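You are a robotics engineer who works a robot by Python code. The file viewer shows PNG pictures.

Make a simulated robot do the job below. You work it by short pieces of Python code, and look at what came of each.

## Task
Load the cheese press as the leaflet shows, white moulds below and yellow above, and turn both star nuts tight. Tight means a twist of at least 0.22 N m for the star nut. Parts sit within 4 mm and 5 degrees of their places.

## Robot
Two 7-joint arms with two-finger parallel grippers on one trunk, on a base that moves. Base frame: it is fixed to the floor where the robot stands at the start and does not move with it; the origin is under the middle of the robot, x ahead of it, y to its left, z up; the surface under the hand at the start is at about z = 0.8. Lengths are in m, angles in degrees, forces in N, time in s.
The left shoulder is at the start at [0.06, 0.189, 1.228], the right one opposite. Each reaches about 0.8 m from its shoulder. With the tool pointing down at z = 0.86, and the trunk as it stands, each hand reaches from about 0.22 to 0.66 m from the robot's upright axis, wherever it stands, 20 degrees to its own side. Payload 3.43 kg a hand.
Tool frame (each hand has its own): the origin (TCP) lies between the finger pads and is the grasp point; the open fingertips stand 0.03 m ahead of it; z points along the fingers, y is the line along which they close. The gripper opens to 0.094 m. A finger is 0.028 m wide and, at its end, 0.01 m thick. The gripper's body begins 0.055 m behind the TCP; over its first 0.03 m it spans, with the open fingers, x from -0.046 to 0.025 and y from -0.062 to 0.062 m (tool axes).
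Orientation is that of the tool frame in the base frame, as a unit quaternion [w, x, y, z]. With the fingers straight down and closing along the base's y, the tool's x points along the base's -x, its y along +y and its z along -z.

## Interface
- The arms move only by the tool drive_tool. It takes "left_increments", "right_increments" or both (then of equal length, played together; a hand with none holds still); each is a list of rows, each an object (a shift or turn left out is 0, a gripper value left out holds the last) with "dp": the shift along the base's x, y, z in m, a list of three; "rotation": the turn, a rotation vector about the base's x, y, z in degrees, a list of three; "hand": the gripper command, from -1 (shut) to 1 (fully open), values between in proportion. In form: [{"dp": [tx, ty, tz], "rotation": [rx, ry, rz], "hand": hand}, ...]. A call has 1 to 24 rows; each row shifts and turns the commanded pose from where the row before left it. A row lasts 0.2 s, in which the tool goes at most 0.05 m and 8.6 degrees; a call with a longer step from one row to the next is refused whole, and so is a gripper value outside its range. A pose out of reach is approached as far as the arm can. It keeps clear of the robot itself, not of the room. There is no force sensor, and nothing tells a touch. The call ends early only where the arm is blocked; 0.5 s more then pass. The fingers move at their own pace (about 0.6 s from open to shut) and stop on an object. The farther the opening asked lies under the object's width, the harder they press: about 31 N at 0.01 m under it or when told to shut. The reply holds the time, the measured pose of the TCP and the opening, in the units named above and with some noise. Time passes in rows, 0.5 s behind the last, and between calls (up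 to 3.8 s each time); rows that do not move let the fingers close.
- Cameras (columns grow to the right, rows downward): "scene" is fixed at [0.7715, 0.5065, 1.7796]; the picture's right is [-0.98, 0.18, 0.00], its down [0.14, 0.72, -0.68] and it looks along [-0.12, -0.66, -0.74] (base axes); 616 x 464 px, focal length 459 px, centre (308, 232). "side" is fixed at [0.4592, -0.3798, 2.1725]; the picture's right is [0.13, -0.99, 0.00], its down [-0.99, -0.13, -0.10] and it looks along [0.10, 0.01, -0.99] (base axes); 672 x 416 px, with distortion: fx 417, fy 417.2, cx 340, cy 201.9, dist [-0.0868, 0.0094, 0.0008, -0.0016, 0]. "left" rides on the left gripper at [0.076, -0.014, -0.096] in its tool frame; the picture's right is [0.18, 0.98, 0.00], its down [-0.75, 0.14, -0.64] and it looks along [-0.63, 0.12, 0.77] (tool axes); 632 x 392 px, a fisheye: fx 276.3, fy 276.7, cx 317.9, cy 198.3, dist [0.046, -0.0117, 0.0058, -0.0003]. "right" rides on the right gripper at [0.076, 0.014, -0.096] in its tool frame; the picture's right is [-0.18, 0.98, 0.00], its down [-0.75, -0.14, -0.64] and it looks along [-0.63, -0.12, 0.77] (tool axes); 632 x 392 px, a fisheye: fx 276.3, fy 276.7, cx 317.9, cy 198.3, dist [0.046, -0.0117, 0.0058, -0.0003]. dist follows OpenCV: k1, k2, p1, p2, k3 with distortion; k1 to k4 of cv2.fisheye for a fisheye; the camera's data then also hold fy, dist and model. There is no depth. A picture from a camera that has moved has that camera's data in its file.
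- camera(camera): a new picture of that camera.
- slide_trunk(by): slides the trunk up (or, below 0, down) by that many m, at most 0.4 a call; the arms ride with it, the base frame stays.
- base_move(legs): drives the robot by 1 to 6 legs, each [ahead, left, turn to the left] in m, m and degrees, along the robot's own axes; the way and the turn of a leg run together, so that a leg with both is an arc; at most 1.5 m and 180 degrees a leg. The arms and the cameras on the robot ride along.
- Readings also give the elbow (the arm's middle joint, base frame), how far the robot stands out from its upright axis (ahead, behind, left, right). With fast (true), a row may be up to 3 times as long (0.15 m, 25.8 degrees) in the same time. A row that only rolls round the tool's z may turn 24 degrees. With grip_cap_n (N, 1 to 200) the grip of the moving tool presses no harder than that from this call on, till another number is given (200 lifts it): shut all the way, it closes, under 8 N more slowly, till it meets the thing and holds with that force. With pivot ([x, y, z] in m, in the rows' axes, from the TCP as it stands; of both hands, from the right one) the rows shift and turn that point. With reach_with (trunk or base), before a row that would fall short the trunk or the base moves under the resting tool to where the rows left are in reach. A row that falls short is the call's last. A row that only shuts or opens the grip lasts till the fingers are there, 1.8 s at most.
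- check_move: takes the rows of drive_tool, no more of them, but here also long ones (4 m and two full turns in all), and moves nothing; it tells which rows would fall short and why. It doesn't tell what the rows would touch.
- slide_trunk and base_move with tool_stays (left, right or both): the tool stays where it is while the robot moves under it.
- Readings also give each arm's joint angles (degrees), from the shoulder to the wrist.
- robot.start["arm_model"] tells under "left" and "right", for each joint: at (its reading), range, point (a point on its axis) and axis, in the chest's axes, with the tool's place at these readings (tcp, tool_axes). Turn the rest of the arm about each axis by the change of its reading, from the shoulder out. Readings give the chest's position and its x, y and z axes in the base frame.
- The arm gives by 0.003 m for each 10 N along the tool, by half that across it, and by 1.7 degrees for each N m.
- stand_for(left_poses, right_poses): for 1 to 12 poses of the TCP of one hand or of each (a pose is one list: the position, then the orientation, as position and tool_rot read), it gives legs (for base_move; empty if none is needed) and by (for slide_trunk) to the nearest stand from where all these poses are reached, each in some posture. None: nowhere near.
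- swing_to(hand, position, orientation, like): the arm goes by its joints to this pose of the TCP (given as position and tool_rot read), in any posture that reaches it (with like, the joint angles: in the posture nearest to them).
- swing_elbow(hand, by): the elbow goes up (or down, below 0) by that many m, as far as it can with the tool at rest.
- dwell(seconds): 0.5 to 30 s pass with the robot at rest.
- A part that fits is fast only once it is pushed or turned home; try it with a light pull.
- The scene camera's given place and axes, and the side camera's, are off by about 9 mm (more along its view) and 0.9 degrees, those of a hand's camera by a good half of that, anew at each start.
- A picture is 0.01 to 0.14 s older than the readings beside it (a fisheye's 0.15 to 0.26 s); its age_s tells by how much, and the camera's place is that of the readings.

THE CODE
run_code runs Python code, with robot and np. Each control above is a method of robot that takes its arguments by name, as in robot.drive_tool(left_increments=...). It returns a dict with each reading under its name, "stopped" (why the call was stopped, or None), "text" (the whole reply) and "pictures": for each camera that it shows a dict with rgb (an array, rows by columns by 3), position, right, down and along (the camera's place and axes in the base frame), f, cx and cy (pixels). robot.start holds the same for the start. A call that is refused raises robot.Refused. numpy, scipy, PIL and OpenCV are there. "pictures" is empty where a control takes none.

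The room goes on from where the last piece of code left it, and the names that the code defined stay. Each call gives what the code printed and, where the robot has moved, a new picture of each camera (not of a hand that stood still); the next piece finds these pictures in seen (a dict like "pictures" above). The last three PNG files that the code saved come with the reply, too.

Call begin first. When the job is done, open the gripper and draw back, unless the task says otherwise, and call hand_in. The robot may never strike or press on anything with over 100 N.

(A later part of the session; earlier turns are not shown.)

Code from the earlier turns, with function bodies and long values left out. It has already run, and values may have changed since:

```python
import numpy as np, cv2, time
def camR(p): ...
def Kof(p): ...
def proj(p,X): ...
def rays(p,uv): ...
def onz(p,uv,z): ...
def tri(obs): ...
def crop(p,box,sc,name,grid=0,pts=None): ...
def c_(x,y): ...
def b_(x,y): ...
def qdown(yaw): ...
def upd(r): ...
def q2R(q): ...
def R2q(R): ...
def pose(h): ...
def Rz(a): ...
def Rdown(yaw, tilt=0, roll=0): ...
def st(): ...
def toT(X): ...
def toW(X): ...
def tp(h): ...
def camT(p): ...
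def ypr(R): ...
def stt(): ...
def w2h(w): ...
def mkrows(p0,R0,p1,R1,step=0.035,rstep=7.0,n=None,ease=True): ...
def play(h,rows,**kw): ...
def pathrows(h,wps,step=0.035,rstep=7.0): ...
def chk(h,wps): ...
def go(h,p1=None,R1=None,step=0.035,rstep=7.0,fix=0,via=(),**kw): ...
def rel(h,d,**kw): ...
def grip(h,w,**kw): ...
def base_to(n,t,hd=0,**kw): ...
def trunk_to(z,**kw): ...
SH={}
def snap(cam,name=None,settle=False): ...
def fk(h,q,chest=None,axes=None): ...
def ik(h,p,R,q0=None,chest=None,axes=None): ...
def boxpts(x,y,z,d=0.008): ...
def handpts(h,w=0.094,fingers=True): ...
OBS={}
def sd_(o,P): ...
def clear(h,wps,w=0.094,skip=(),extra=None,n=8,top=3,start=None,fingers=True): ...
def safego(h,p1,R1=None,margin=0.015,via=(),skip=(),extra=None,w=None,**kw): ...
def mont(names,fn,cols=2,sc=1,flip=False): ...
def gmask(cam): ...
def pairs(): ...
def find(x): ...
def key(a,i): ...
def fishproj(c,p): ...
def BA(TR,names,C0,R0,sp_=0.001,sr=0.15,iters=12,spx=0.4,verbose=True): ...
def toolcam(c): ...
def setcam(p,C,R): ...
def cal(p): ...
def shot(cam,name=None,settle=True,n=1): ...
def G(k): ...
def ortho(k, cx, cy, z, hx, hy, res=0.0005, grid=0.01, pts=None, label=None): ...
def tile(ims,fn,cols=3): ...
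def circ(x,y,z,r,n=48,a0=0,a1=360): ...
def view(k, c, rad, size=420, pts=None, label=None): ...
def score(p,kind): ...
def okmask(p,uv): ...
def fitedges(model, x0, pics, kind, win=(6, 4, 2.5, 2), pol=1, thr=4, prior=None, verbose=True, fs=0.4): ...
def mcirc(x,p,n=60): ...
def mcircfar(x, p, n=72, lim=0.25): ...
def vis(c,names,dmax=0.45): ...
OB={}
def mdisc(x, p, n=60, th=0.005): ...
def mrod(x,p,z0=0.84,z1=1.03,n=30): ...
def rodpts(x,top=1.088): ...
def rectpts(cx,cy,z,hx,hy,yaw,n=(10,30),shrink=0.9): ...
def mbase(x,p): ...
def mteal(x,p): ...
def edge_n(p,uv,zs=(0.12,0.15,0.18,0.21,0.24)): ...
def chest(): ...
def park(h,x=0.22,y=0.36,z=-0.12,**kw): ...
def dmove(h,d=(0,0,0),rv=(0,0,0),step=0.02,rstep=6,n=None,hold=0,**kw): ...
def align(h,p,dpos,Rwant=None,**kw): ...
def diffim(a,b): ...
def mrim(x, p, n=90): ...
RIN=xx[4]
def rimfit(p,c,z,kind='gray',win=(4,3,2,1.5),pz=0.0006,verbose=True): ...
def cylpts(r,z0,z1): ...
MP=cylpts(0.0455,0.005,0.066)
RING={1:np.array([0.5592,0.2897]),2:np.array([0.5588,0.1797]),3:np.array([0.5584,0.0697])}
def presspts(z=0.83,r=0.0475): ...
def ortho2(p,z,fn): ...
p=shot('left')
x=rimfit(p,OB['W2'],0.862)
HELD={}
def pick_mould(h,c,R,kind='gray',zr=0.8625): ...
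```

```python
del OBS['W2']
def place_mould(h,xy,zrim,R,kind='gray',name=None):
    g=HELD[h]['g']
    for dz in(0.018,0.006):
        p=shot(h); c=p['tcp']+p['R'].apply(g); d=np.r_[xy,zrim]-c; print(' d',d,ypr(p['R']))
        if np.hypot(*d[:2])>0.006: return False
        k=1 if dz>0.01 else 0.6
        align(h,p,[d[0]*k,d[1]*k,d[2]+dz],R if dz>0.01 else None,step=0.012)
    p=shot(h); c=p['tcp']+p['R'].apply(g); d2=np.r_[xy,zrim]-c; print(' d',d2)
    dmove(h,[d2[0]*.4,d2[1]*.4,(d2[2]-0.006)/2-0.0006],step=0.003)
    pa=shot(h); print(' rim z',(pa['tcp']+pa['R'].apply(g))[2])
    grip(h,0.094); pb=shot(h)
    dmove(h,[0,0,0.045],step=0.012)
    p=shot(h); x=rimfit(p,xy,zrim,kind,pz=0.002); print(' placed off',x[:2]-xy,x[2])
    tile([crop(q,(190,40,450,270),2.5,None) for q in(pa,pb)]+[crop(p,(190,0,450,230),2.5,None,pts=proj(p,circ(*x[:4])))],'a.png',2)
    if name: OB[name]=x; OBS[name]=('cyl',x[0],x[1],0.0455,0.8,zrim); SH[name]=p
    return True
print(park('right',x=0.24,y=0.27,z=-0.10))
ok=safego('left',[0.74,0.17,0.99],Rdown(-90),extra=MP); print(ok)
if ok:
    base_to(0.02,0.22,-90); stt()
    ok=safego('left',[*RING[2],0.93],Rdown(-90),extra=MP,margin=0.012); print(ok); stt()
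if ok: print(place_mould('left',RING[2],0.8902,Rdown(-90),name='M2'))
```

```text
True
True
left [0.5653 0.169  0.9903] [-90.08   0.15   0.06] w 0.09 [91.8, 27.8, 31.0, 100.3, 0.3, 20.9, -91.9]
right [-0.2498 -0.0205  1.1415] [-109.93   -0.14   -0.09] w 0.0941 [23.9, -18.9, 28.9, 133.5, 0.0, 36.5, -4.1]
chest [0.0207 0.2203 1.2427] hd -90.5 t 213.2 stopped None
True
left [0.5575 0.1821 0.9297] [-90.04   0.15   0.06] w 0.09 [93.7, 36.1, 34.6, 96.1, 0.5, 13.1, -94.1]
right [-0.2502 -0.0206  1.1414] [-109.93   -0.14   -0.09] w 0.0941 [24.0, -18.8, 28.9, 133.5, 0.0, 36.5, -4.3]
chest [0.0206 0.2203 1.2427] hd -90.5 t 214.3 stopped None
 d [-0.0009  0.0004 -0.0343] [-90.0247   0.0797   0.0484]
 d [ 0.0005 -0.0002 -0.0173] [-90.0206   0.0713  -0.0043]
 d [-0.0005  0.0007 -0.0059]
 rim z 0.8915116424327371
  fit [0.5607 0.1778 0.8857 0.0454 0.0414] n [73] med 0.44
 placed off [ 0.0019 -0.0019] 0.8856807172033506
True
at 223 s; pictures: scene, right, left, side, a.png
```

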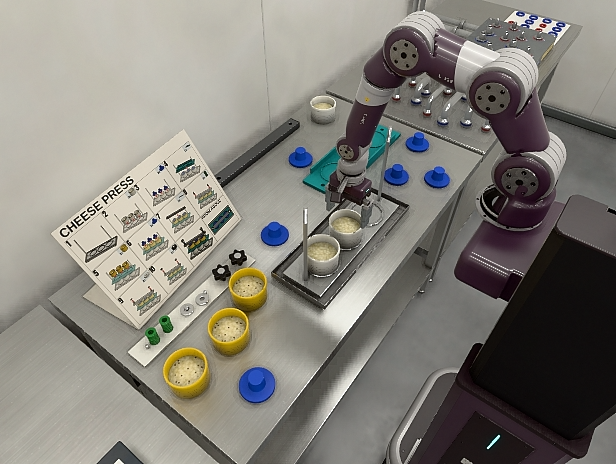

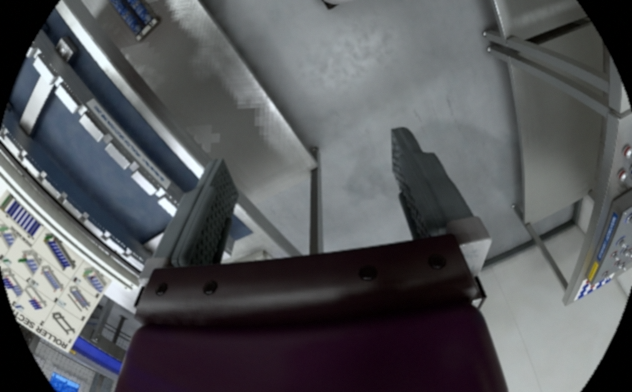

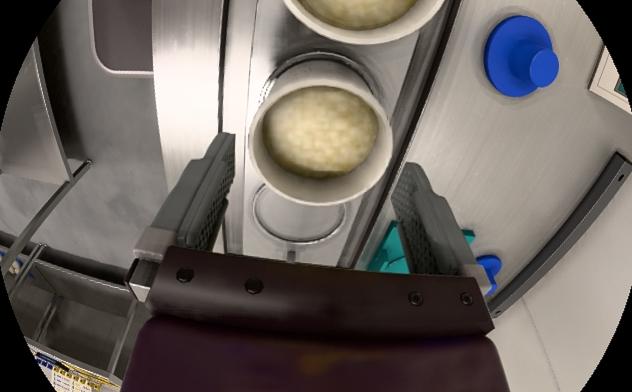

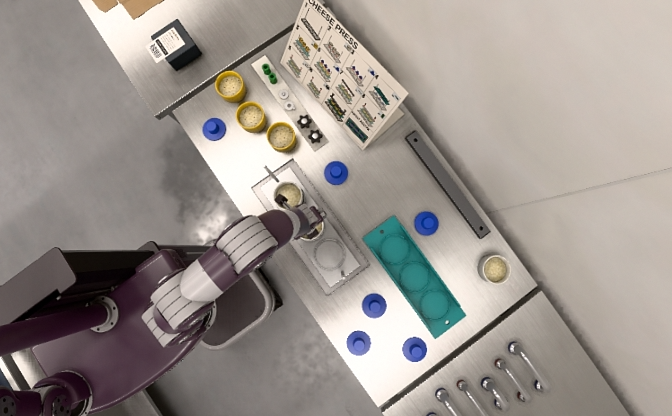

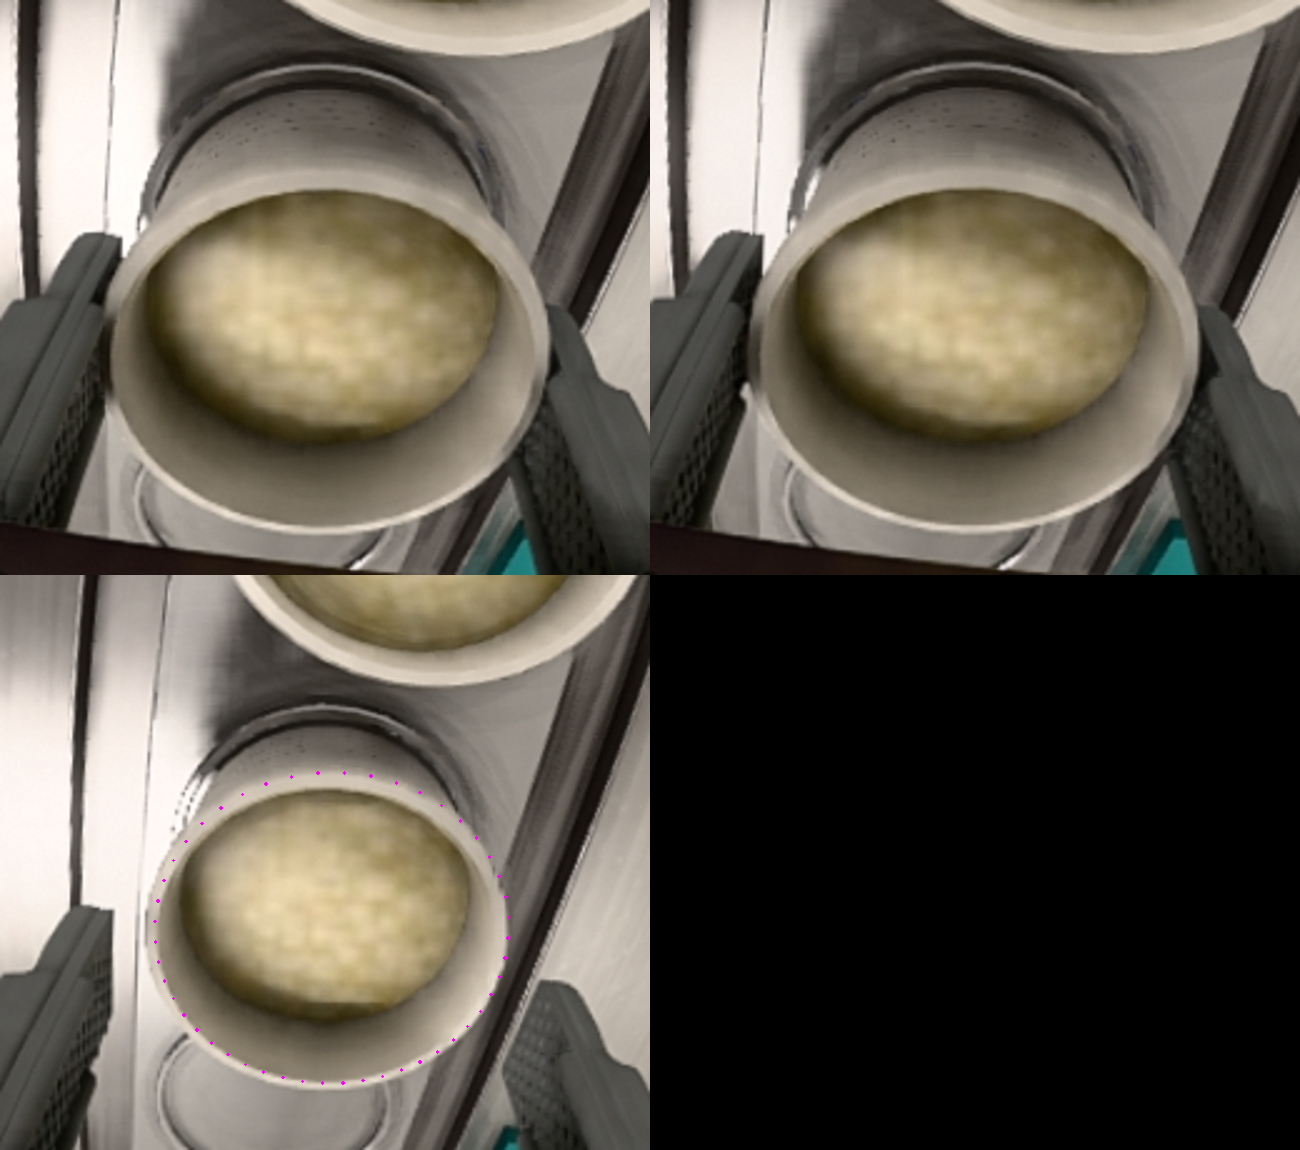

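```python
def mrim2(x,p,n=90):
    return circ(x[0],x[1],x[2],x[4],n),circ(x[0],x[1],x[2],x[4]-0.0005,n)
def rimfit2(p,c,z,win=(4,3,2,1.5),pz=0.0006,verbose=True):
    return fitedges(mrim2,[c[0],c[1],z,0.0454,RIN],p if isinstance(p,list) else [p],'gray',pol=1,win=win,prior=[1,1,pz,1e-5,1e-5],thr=1.5,verbose=verbose)
for k,c,z in(('M2',RING[2],0.89),('pl1b',RING[1],0.89),('w2a',[0.895,0.1195],0.8625),('w1b',[0.524,0.536],0.8625)): rimfit2(SH[k],c,z,pz=0.002)
OBS['M2']=('cyl',*RING[2],0.0455,0.8,0.890)
print(safego('left',[0.55,0.16,1.17],Rdown(-90),margin=0.012))
trunk_to(1.30); stt()
print(safego('left',[0.36,-0.04,1.2],Rdown(-90,0)))
base_to(0.14,-0.15,-90); stt()
print(safego('left',[0.33,-0.42,1.15],Rdown(-90,-15)))
p=shot('left','gap2'); stt()
ortho(p,0.3,-0.25,0.18,0.25,0.4,res=0.0008,grid=0.05).save('a.png')
```

```text
fit [0.5586 0.1798 0.8927 0.0454 0.0414] n [90] med 0.16
  fit [0.5598 0.2896 0.8927 0.0454 0.0414] n [88] med 0.23
  fit [0.894  0.1194 0.8659 0.0454 0.0414] n [80] med 0.23
  fit [0.5233 0.5358 0.8641 0.0454 0.0414] n [89] med 0.2
True
left [0.5507 0.1629 1.2305] [-90.18  -0.     0.  ] w 0.0941 [90.7, 7.2, 16.9, 107.1, 0.1, 48.8, -90.7]
right [-0.2506 -0.0224  1.1977] [-109.82   -0.05   -0.22] w 0.0941 [23.8, -18.4, 28.5, 133.8, 0.0, 36.3, -4.1]
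chest [0.0186 0.2201 1.2993] hd -90.5 t 226.0 stopped None
True
left [ 0.483  -0.419   1.1988] [-89.67  -0.11   0.04] w 0.0941 [37.6, -6.7, 23.4, 126.1, 0.0, 37.1, -37.0]
right [-0.1279 -0.3987  1.1966] [-109.93   -0.16   -0.2 ] w 0.0941 [23.8, -18.5, 28.4, 133.8, 0.0, 36.4, -4.0]
chest [ 0.1428 -0.1585  1.299 ] hd -90.1 t 231.9 stopped None
True
left [ 0.3298 -0.4197  1.1523] [-90.07 -14.85  -0.09] w 0.0941 [0.1, 1.2, 27.5, 126.8, 0.0, 39.3, 0.0]
right [-0.1283 -0.3979  1.1966] [-109.93   -0.14   -0.09] w 0.0941 [23.8, -18.8, 29.1, 133.5, 0.0, 36.3, -4.1]
chest [ 0.1413 -0.1572  1.3002] hd -90.1 t 234.0 stopped None
at 234 s; pictures: scene, right, left, side, a.png
```

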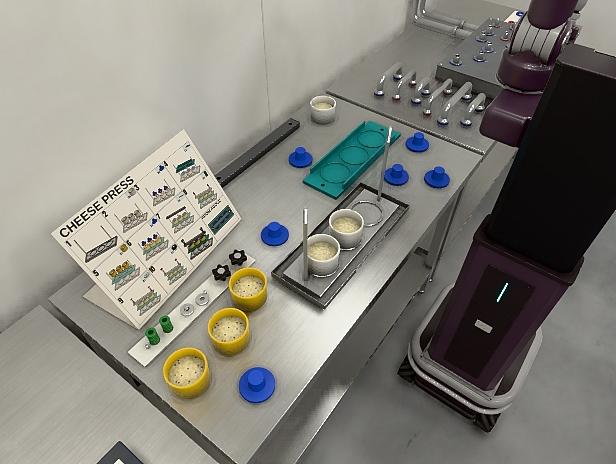

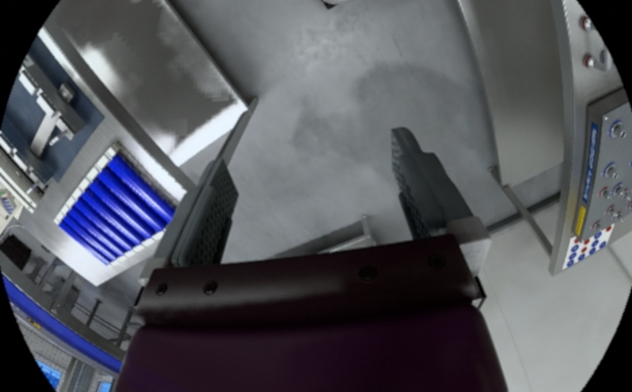

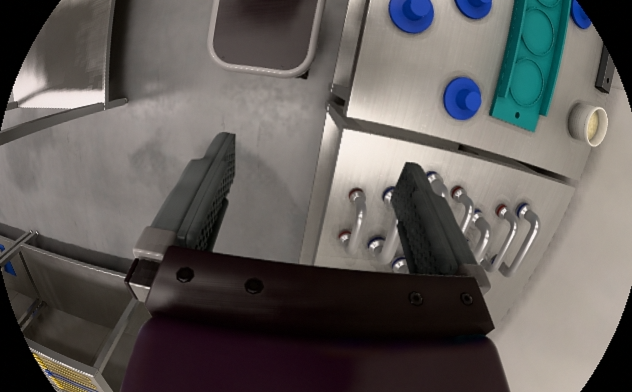

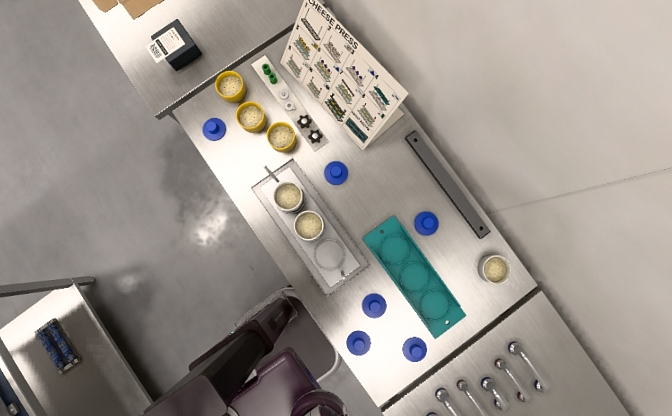

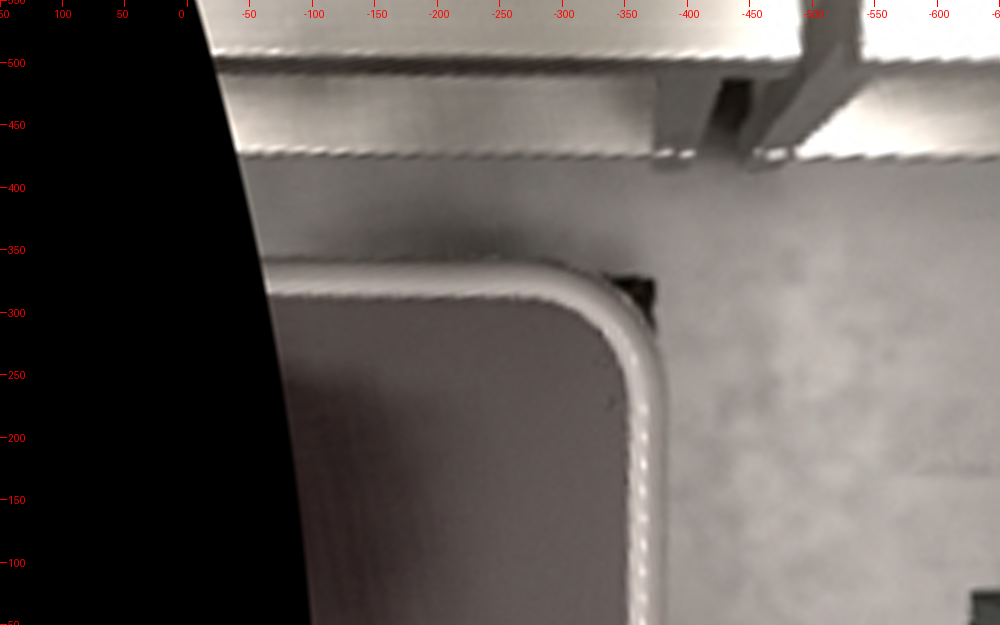

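```python
def rimfit2(p,c,z,win=(4,3,2,1.5),pz=0.0006,verbose=True):
    return fitedges(mrim2,[c[0],c[1],z,0.0454,0.0420],p if isinstance(p,list) else [p],'gray',pol=1,win=win,prior=[1,1,pz,1e-5,1e-5],thr=1.5,verbose=verbose)
print(safego('left',[0.62,-0.27,1.15],Rdown(0,0),via=[([0.50,-0.40,1.17],Rdown(-60,0))]))
base_to(0.203,-0.17,-90); 
print(safego('left',[0.80,-0.27,1.08],Rdown(0,8)))
trunk_to(1.23,tool_stays='left'); stt()
for z in(0.96,0.867):
    q,e=ik('left',np.array([0.9546,-0.2806,z]),Rdown(0,8)); print(q,e,fk('left',q)[2][[1,2,3,5]])
print(safego('left',[0.952,-0.2806,0.935],Rdown(0,8),via=[([0.90,-0.278,0.98],Rdown(0,8))]))
p=shot('left','w3a'); stt(); x=rimfit(p,OB['W3'],0.8625); rimfit2(p,x,0.8625); print(x[:3]-p['tcp'])
crop(p,(170,20,470,260),4,'a.png',20,proj(p,circ(*x[:4])))
```

```text
True
True
left [ 0.7942 -0.2701  1.0816] [0.08 7.97 0.08] w 0.0941 [84.4, 18.7, 23.4, 99.4, -1.9, 30.5, 7.6]
right [-0.0685 -0.4096  1.128 ] [-109.93   -0.14   -0.09] w 0.0941 [23.9, -18.8, 29.3, 133.5, 0.0, 36.1, -4.1]
chest [ 0.2008 -0.1692  1.2306] hd -90.2 t 242.3 stopped None
[84.789  65.1971  8.671  55.3106 -1.2148 42.7588  6.303 ] 0.0005164494416371755 [[ 0.3909 -0.2292  1.2306]
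 [ 0.5344 -0.2428  1.2969]
 [ 0.6959 -0.2583  1.3074]
 [ 0.9261 -0.2806  1.163 ]]
[84.7997 80.6467  6.0475 46.5197 -1.3157 38.7245  6.4269] 0.0007236749395701842 [[ 0.3909 -0.2292  1.2306]
 [ 0.5468 -0.244   1.2561]
 [ 0.7066 -0.2594  1.2304]
 [ 0.9261 -0.2806  1.07  ]]
True
left [ 0.9534 -0.2781  0.9362] [0.18 8.29 0.21] w 0.0941 [85.1, 67.0, 11.5, 52.5, -1.3, 40.9, 6.2]
right [-0.0684 -0.4096  1.1278] [-109.93   -0.14   -0.09] w 0.0941 [24.1, -18.7, 29.3, 133.4, 0.0, 36.0, -4.4]
chest [ 0.2017 -0.1701  1.2299] hd -90.2 t 245.2 stopped None
  fit [ 0.9565 -0.2812  0.8634  0.0454  0.0414] n [78] med 0.16
  fit [ 0.957  -0.2811  0.8635  0.0454  0.042 ] n [84] med 0.14
[ 0.0024 -0.0029 -0.0725]
at 245 s; pictures: scene, right, left, side, a.png
```

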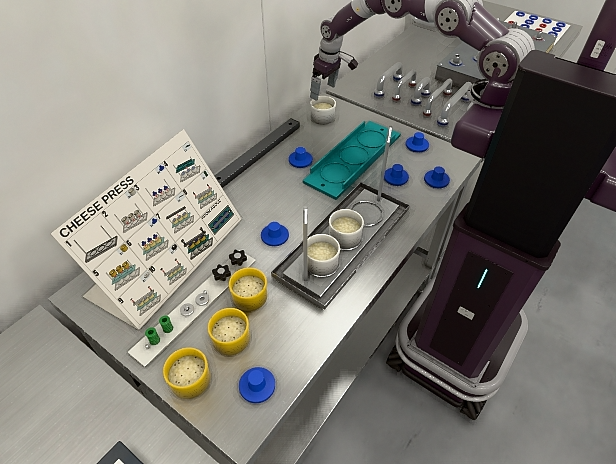

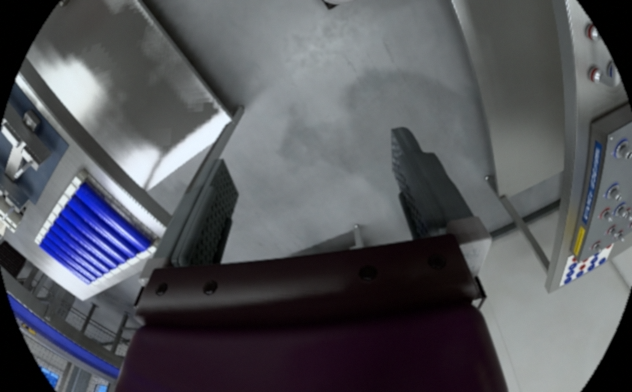

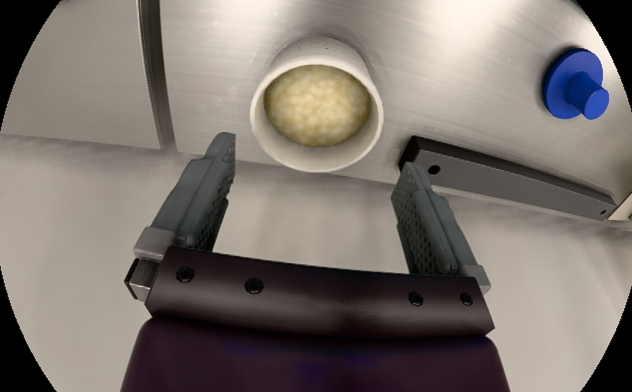

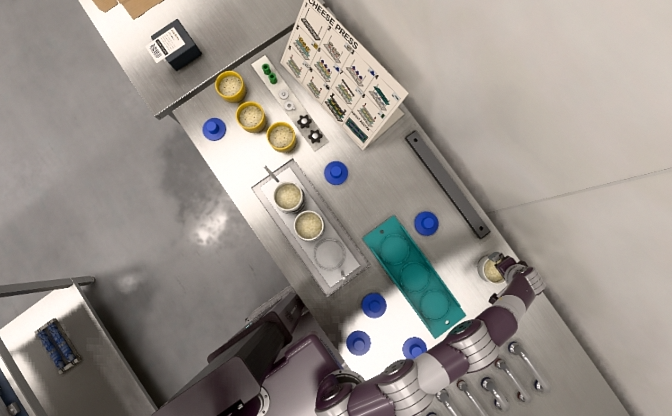

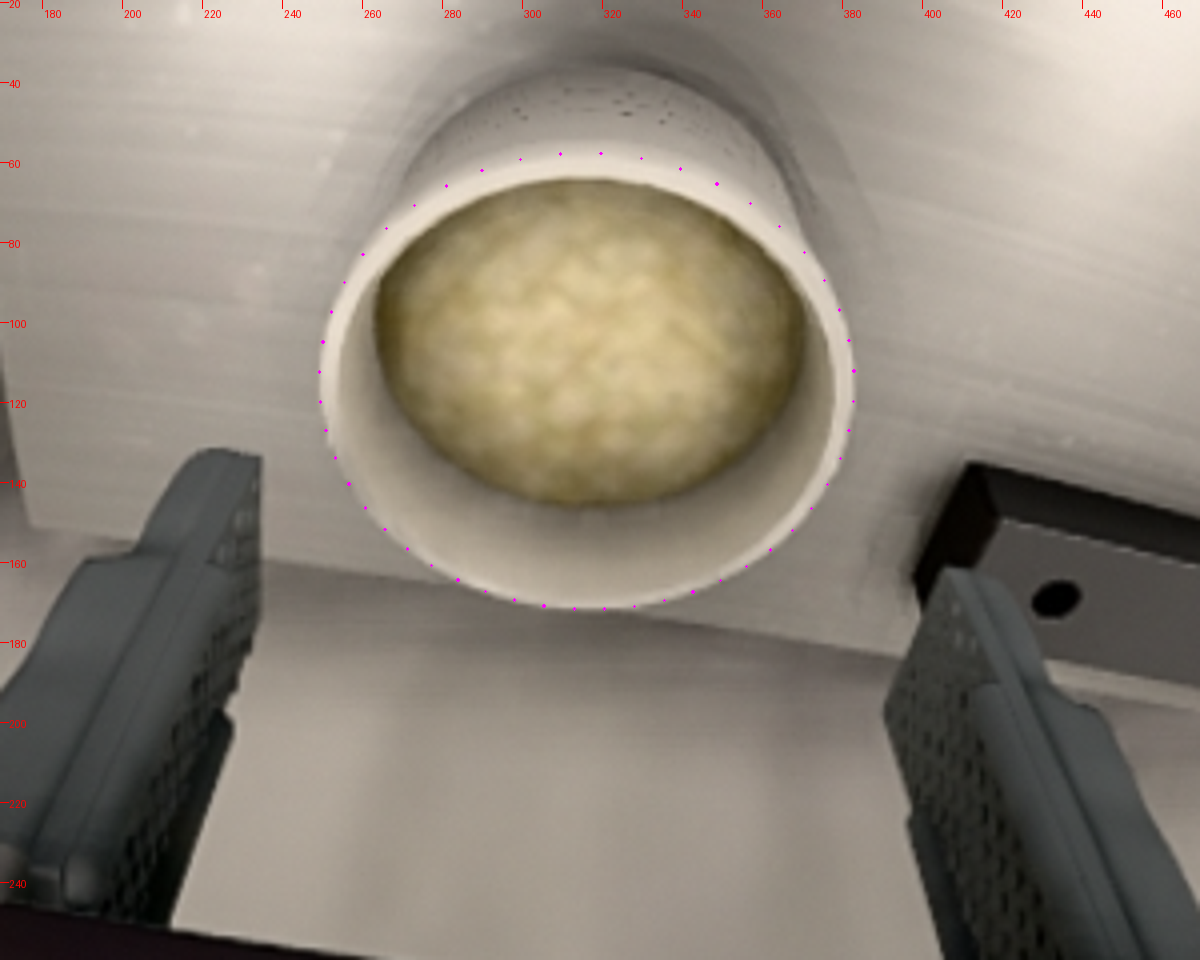

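```python
def rimfit(p,c,z,kind='gray',win=(4,3,2,1.5),pz=0.0006,verbose=True):
    if kind=='gray': return rimfit2(p,c,z,win,pz,verbose)
    def m(x,p): return mcircfar(x,p,90)
    def m2(x,p,n=90):
        P,Q=mcirc(x,p,n); nr=(Q-P)/0.0005; v=p['position']-P; v[:,2]=0; c=(nr*v).sum(1)/np.linalg.norm(v,axis=1)
        near=c>0; P[near]=circ(x[0],x[1],x[2],x[4],n)[near]; Q[near]=circ(x[0],x[1],x[2],x[4]-0.0005,n)[near]; return P,Q,(c<-0.1)|(c>0.45)
    return fitedges(m2,[c[0],c[1],z,0.0455,0.0414],p if isinstance(p,list) else [p],'yel',pol=1,win=win,prior=[1,1,pz,1e-5,1e-5],thr=2,verbose=verbose)
print(pick_mould('left',np.array([0.9565,-0.281]),Rdown(0,8))); stt()
```

```text
fit [ 0.9573 -0.2811  0.863   0.0454  0.042 ] n [85] med 0.16
  fit [ 0.9571 -0.2808  0.8632  0.0454  0.042 ] n [69] med 0.2
 off [-0.0011  0.0002  0.0002] [0.1368 8.1577 0.1286]
  fit [ 0.956  -0.281   0.8628  0.0454  0.042 ] n [59] med 0.16
 at [0.0001 0.0007 0.0051]
 width 0.0907
  fit [ 0.957  -0.2814  0.8624  0.0454  0.042 ] n [57] med 0.11
 held [ 0.     -0.      0.0051]
True
left [ 0.9546 -0.2817  0.9588] [ 0.25  7.8  -0.13] w 0.0907 [84.8, 64.7, 11.0, 52.9, -0.9, 43.5, 6.2]
right [-0.0683 -0.4097  1.1278] [-109.93   -0.14   -0.09] w 0.0941 [24.2, -18.6, 29.3, 133.4, 0.0, 36.0, -4.4]
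chest [ 0.2021 -0.1701  1.2299] hd -90.2 t 255.2 stopped None
at 255 s; pictures: scene, left, side, a.png
```

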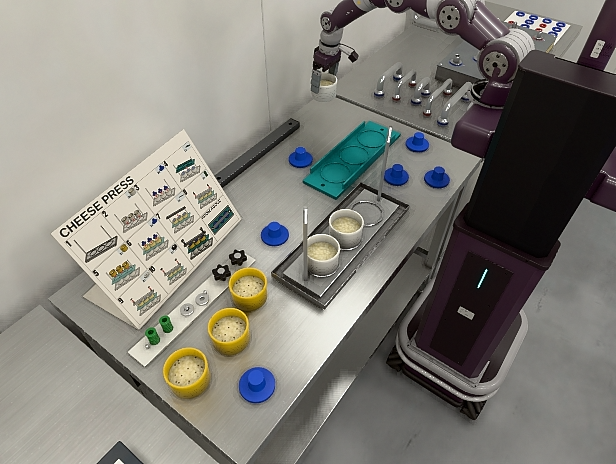

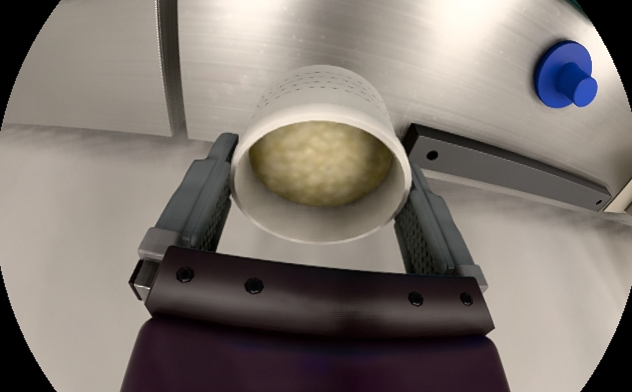

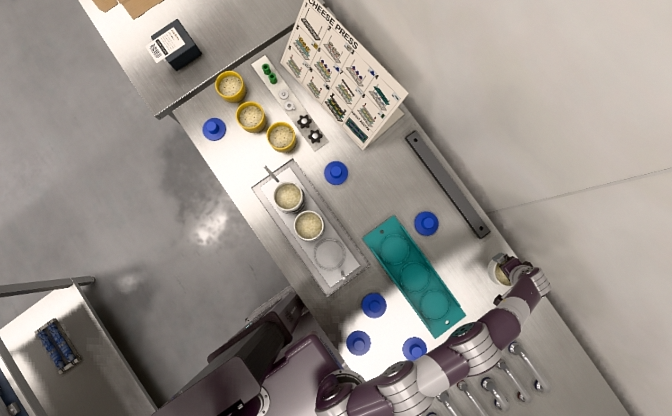

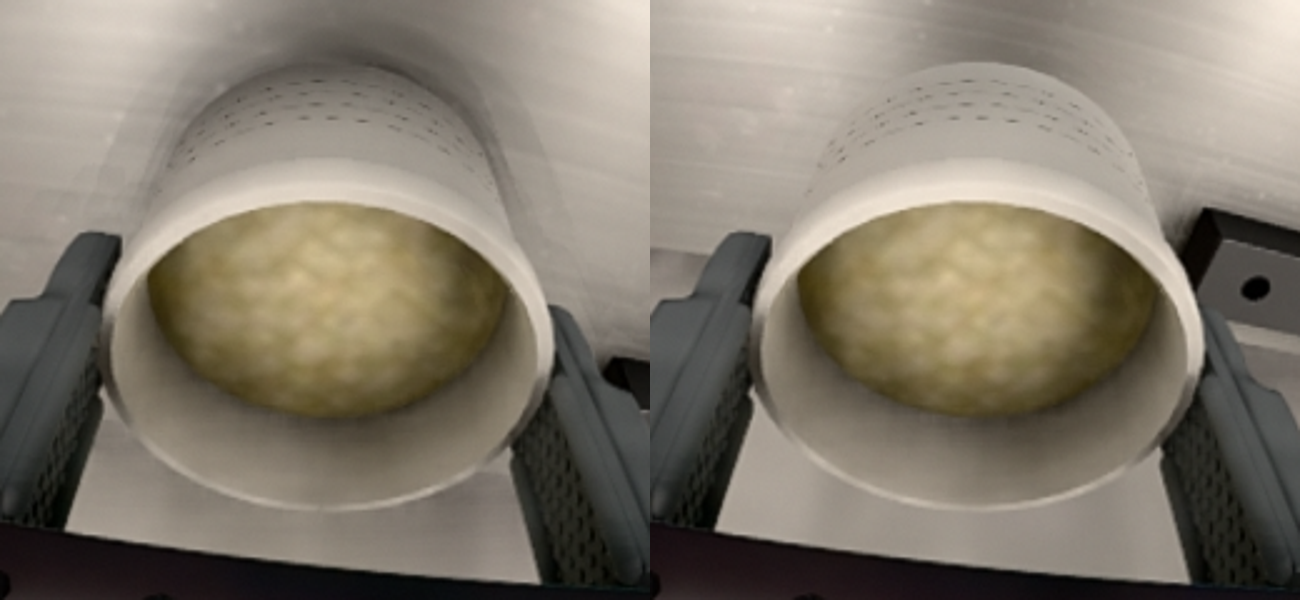

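```python
del OBS['W3']
R3=Rdown(-90,8)
ok=safego('left',[0.72,-0.24,1.12],Rdown(-60,8),extra=MP,via=[([0.86,-0.27,1.0],Rdown(0,8))]); print(ok)
if ok:
    trunk_to(1.32); stt()
    base_to(0.02,-0.17,-90); base_to(0.02,0.20,-90); stt()
    ok=safego('left',[0.555,0.13,1.02],R3,extra=MP,margin=0.012,via=[([0.555,0.13,1.18],R3)]); print(ok)
if ok:
    trunk_to(1.19,tool_stays='left'); stt()
    ok=safego('left',[*RING[3],0.935],R3,extra=MP,margin=0.012,via=[([RING[3][0],RING[3][1]+0.002,0.99],R3)],step=0.02); print(ok); stt()
p=shot('left'); crop(p,(150,0,490,270),4,'a.png',20,proj(p,presspts()))
```

```text
True
left [ 0.7202 -0.2406  1.2072] [-60.36   8.21  -0.06] w 0.0907 [93.0, 4.1, 24.5, 112.3, 12.7, 36.1, -73.1]
right [-0.0688 -0.4095  1.2165] [-109.93   -0.14   -0.09] w 0.0941 [23.7, -18.4, 28.1, 134.0, 0.0, 36.4, -3.9]
chest [ 0.2013 -0.1694  1.3159] hd -90.2 t 260.0 stopped None
left [0.534  0.1354 1.2081] [-60.6    8.33  -0.27] w 0.0907 [92.6, 4.0, 24.4, 112.3, 12.6, 36.1, -72.7]
right [-0.2544 -0.0323  1.2155] [-110.04   -0.      0.  ] w 0.0941 [23.5, -18.0, 28.1, 133.6, -0.1, 36.5, -3.7]
chest [0.017  0.2099 1.3161] hd -90.5 t 264.0 stopped None
True
left [0.5543 0.1261 1.0196] [-90.07   8.07   0.15] w 0.0907 [92.4, 15.1, 28.7, 104.2, 14.8, 33.1, -104.5]
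right [-0.2545 -0.0358  1.0893] [-110.04   -0.14   -0.09] w 0.0941 [23.8, -19.0, 28.9, 133.4, 0.0, 36.7, -4.1]
chest [0.0169 0.2035 1.1897] hd -90.5 t 269.5 stopped None
NOT MOVED clearance [('rodB', 0.0108), ('M2', 0.0246), ('press', 0.0323)]
False
left [0.5543 0.1261 1.0196] [-90.07   8.07   0.15] w 0.0907 [92.4, 15.1, 28.7, 104.2, 14.8, 33.1, -104.5]
right [-0.2545 -0.0358  1.0893] [-110.04   -0.14   -0.09] w 0.0941 [23.8, -19.0, 28.9, 133.4, 0.0, 36.7, -4.1]
chest [0.0169 0.2035 1.1897] hd -90.5 t 269.5 stopped None
at 270 s; pictures: scene, right, left, side, a.png
```

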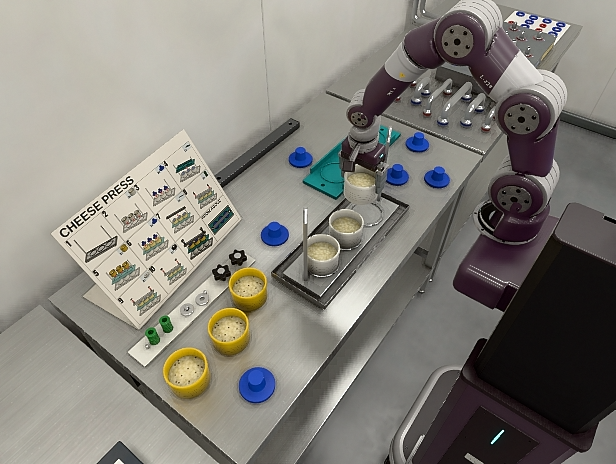

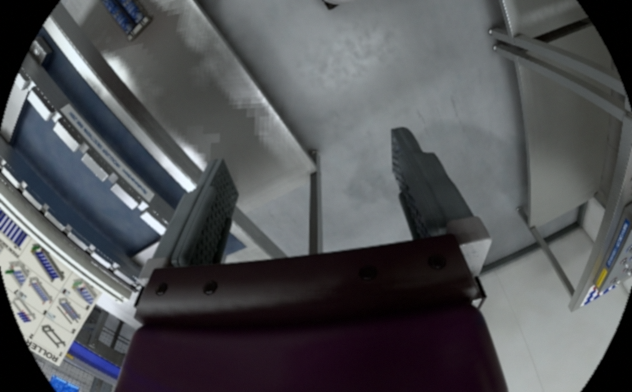

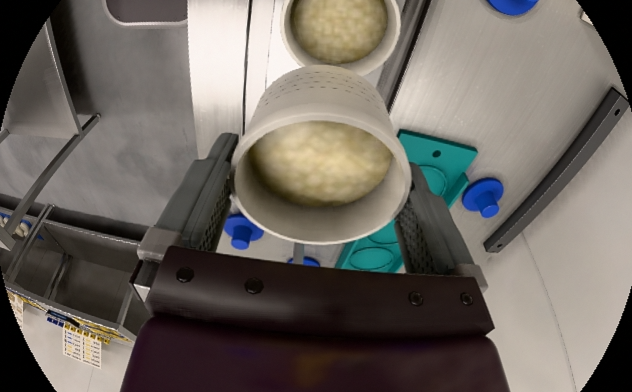

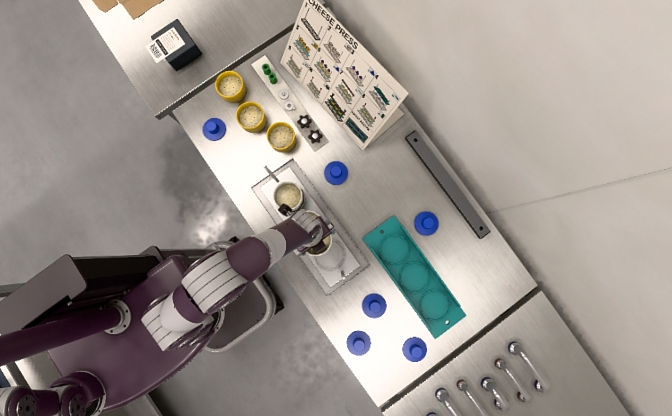

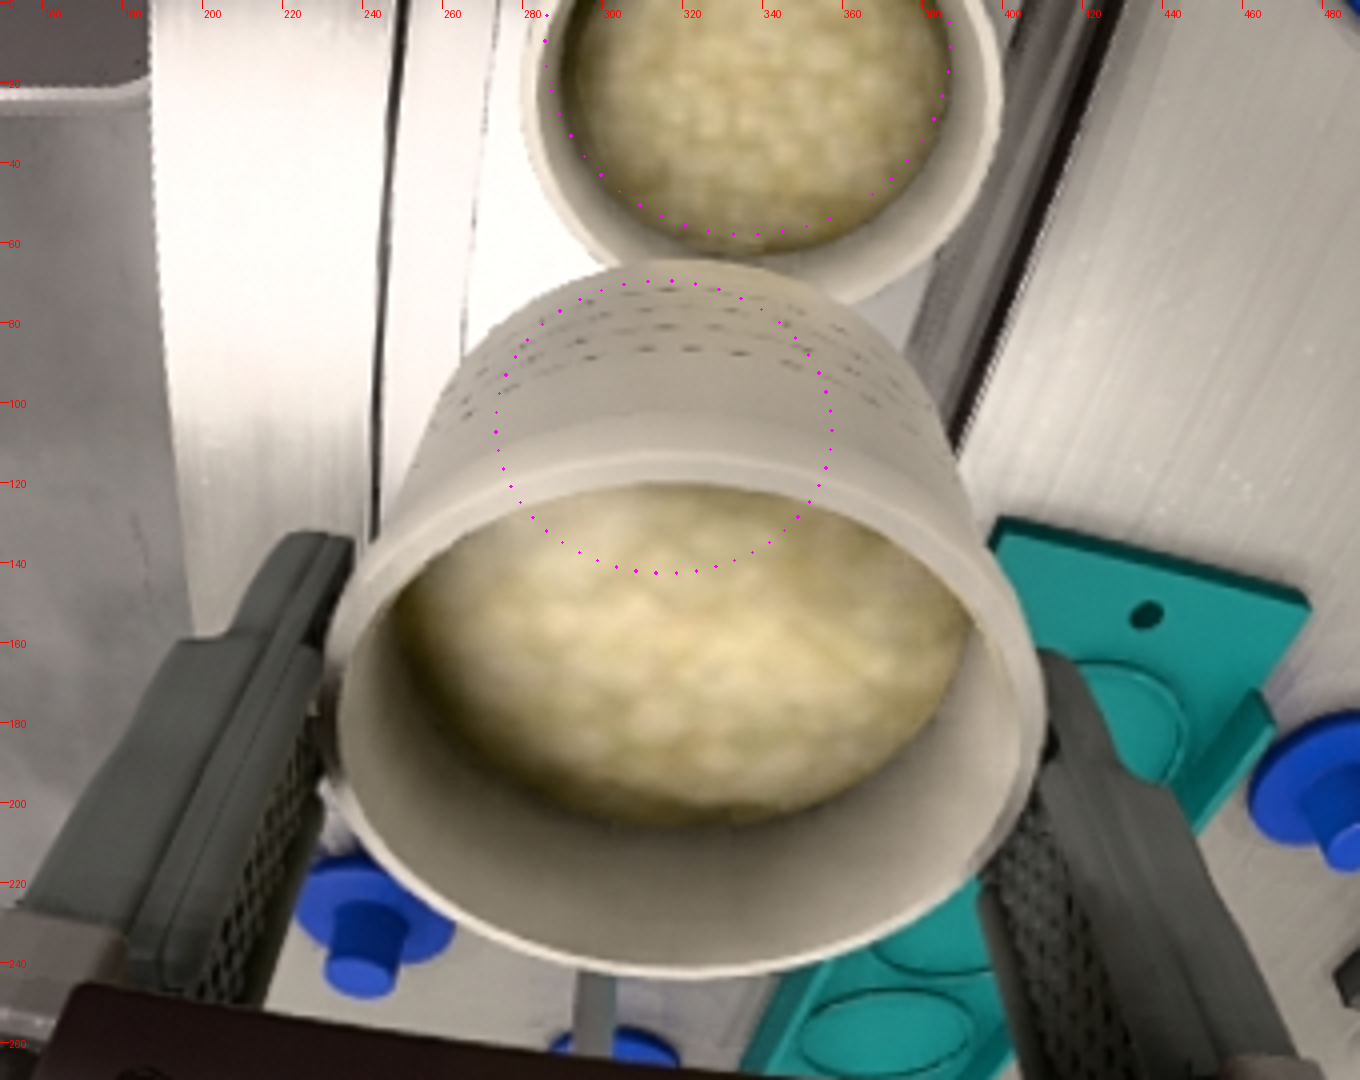

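```python
MP3=R3.inv().apply(cylpts(0.0455,-0.005,-0.066))
ok=safego('left',[*RING[3],0.935],R3,extra=MP3,margin=0.012,via=[([RING[3][0],RING[3][1]+0.002,0.99],R3)],step=0.02); print(ok); stt()
if ok: print(place_mould('left',RING[3],0.8905,R3,name='M3'))
```

```text
True
left [0.5587 0.0712 0.935 ] [-90.08   8.12   0.26] w 0.0907 [83.3, 26.3, 35.0, 97.5, 22.2, 21.4, -103.7]
right [-0.2545 -0.036   1.0888] [-110.16   -0.14   -0.09] w 0.0941 [23.8, -18.9, 29.0, 133.5, 0.0, 36.5, -4.0]
chest [0.0169 0.2033 1.1897] hd -90.5 t 272.3 stopped None
 d [-0.0015 -0.0007 -0.0392] [-90.0645   8.0259   0.2103]
 d [ 0.0001  0.0021 -0.0181] [-89.9751   7.9768  -0.0311]
 d [ 0.0015  0.0002 -0.0052]
 rim z 0.8905187480841152
  fit [0.558  0.0708 0.8909 0.0454 0.042 ] n [89] med 0.12
 placed off [-0.0004  0.0011] 0.8908752405742791
True
at 281 s; pictures: scene, left, side, a.png
```

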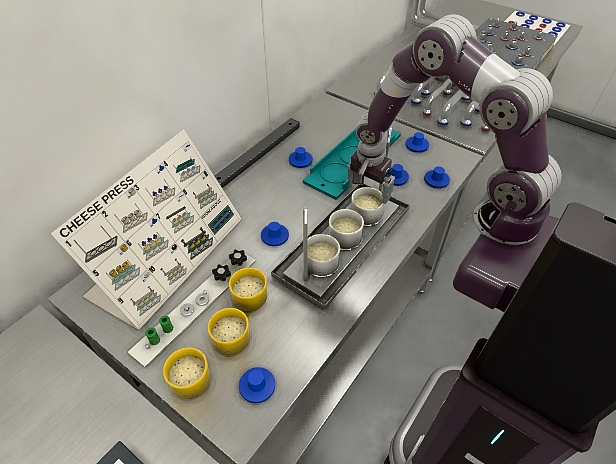

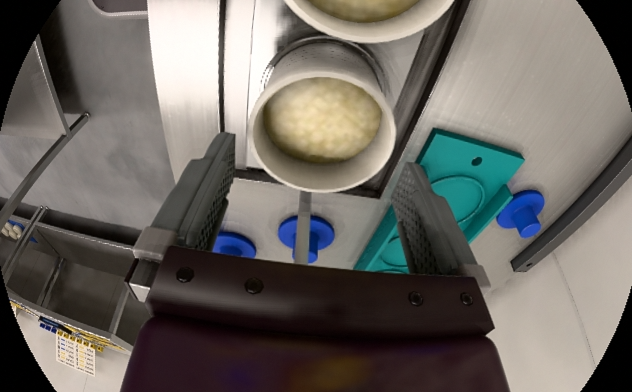

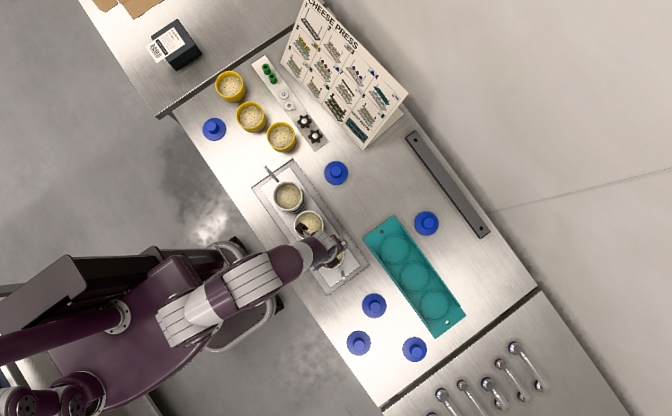

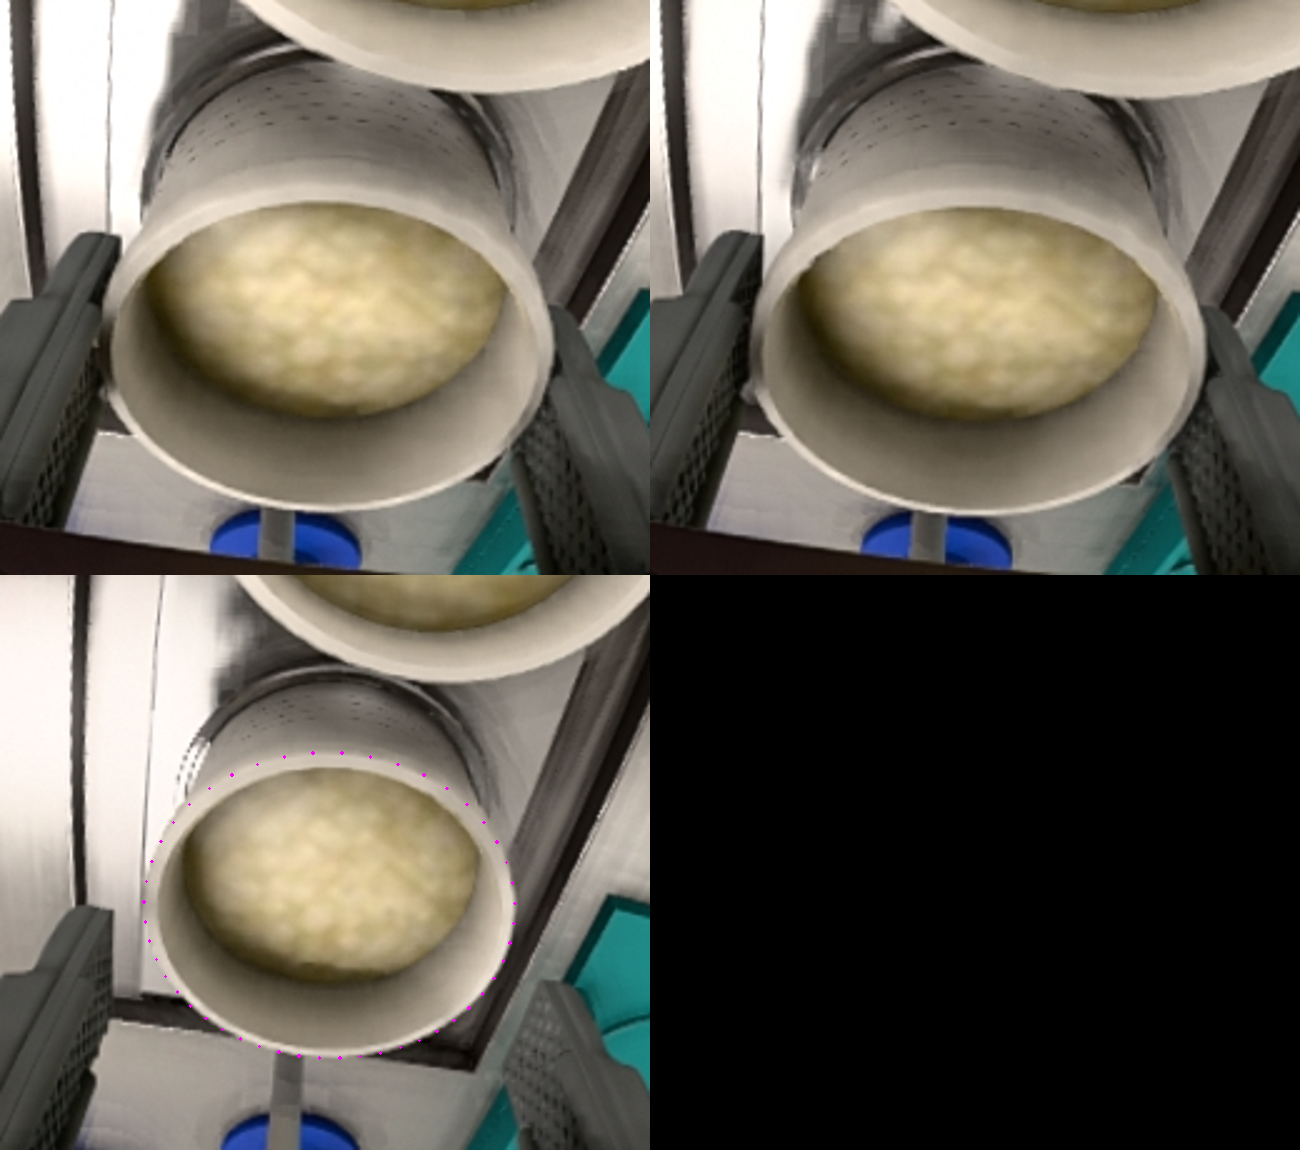

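```python
def mknob(x,p,n=60):
    P,Q=mcirc(x,p,n); nr=(Q-P)/0.0005; v=p['position']-P; v[:,2]=0; c=(nr*v).sum(1)/np.linalg.norm(v,axis=1); return P,Q,c>-0.2
kb=fitedges(mknob,[0.486,0.635,0.841,0.016],['Ld0','Ld2','Re3','Re6','Re7','w1a'],'gray',pol=1,win=(4,3,2),thr=1.5)
kb=fitedges(mknob,[0.7303,0.2744,0.841,0.016],['Lc0','Lc1','Lc3','pl1','pl1b','M2','Re1'],'gray',pol=1,win=(4,3,2),thr=1.5)
fitedges(mdisc,OB['F2'],['pl1','pl1b','M2','Lc1','Lc3'],'blue',win=(3,2))
print(safego('left',[0.60,0.13,1.02],Rdown(-80,0),via=[([0.558,0.078,0.98],R3)],margin=0.012))
trunk_to(1.24,tool_stays='left')
base_to(0.19,0.20,-90); stt()
grip('left',0.055)
print(safego('left',[0.8753,-0.0364,0.90],Rdown(-20,0),via=[([0.85,0.0,0.98],Rdown(-20,0))]))
p=shot('left','f3a'); stt()
def folfit(p,c,z=0.810,win=(5,3,2,1.5),pz=0.0006,**kw):
    return fitedges(mdisc,[c[0],c[1],z,0.039,0.005],p if isinstance(p,list) else [p],'blue',win=win,prior=[1,1,pz,1e-5,1e-5],**kw)
x=folfit(p,OB['F3']); print(x[:3]-p['tcp'])
crop(p,(200,20,440,220),5,'a.png',20,proj(p,np.r_[circ(*x[:4]),circ(x[0],x[1],kb[2],kb[3],24)]))
```

```text
fit [0.4863 0.6352 0.8429 0.0157] n [31, 30, 32, 31, 32, 32] med 0.15
  fit [0.7309 0.2735 0.8419 0.0159] n [33, 33, 32, 33, 32, 32, 28] med 0.29
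  fit [0.731  0.2733 0.8098 0.0391 0.0064] n [51, 52, 52, 53, 53] med 0.25
True
left [0.7766 0.1283 1.0192] [-79.77   0.15   0.05] w 0.0942 [88.7, 29.5, 25.9, 93.8, 0.4, 30.7, -78.5]
right [-0.0798 -0.0397  1.139 ] [-110.04   -0.11    0.02] w 0.0941 [23.8, -18.4, 28.3, 133.8, 0.0, 36.4, -4.0]
chest [0.1897 0.2017 1.2405] hd -90.4 t 286.1 stopped None
True
left [ 0.8744 -0.0371  0.9   ] [-20.25   0.16  -0.03] w 0.055 [70.7, 70.6, 12.9, 52.1, 0.0, 44.2, -0.5]
right [-0.0799 -0.0399  1.1393] [-110.04   -0.14   -0.09] w 0.0941 [23.8, -18.4, 28.3, 133.8, 0.0, 36.4, -4.0]
chest [0.19   0.2006 1.2403] hd -90.4 t 291.5 stopped None
  fit [ 0.8722 -0.0362  0.8108  0.039   0.005 ] n [60] med 0.08
[-0.0023  0.001  -0.0896]
at 291 s; pictures: scene, right, left, side, a.png
```

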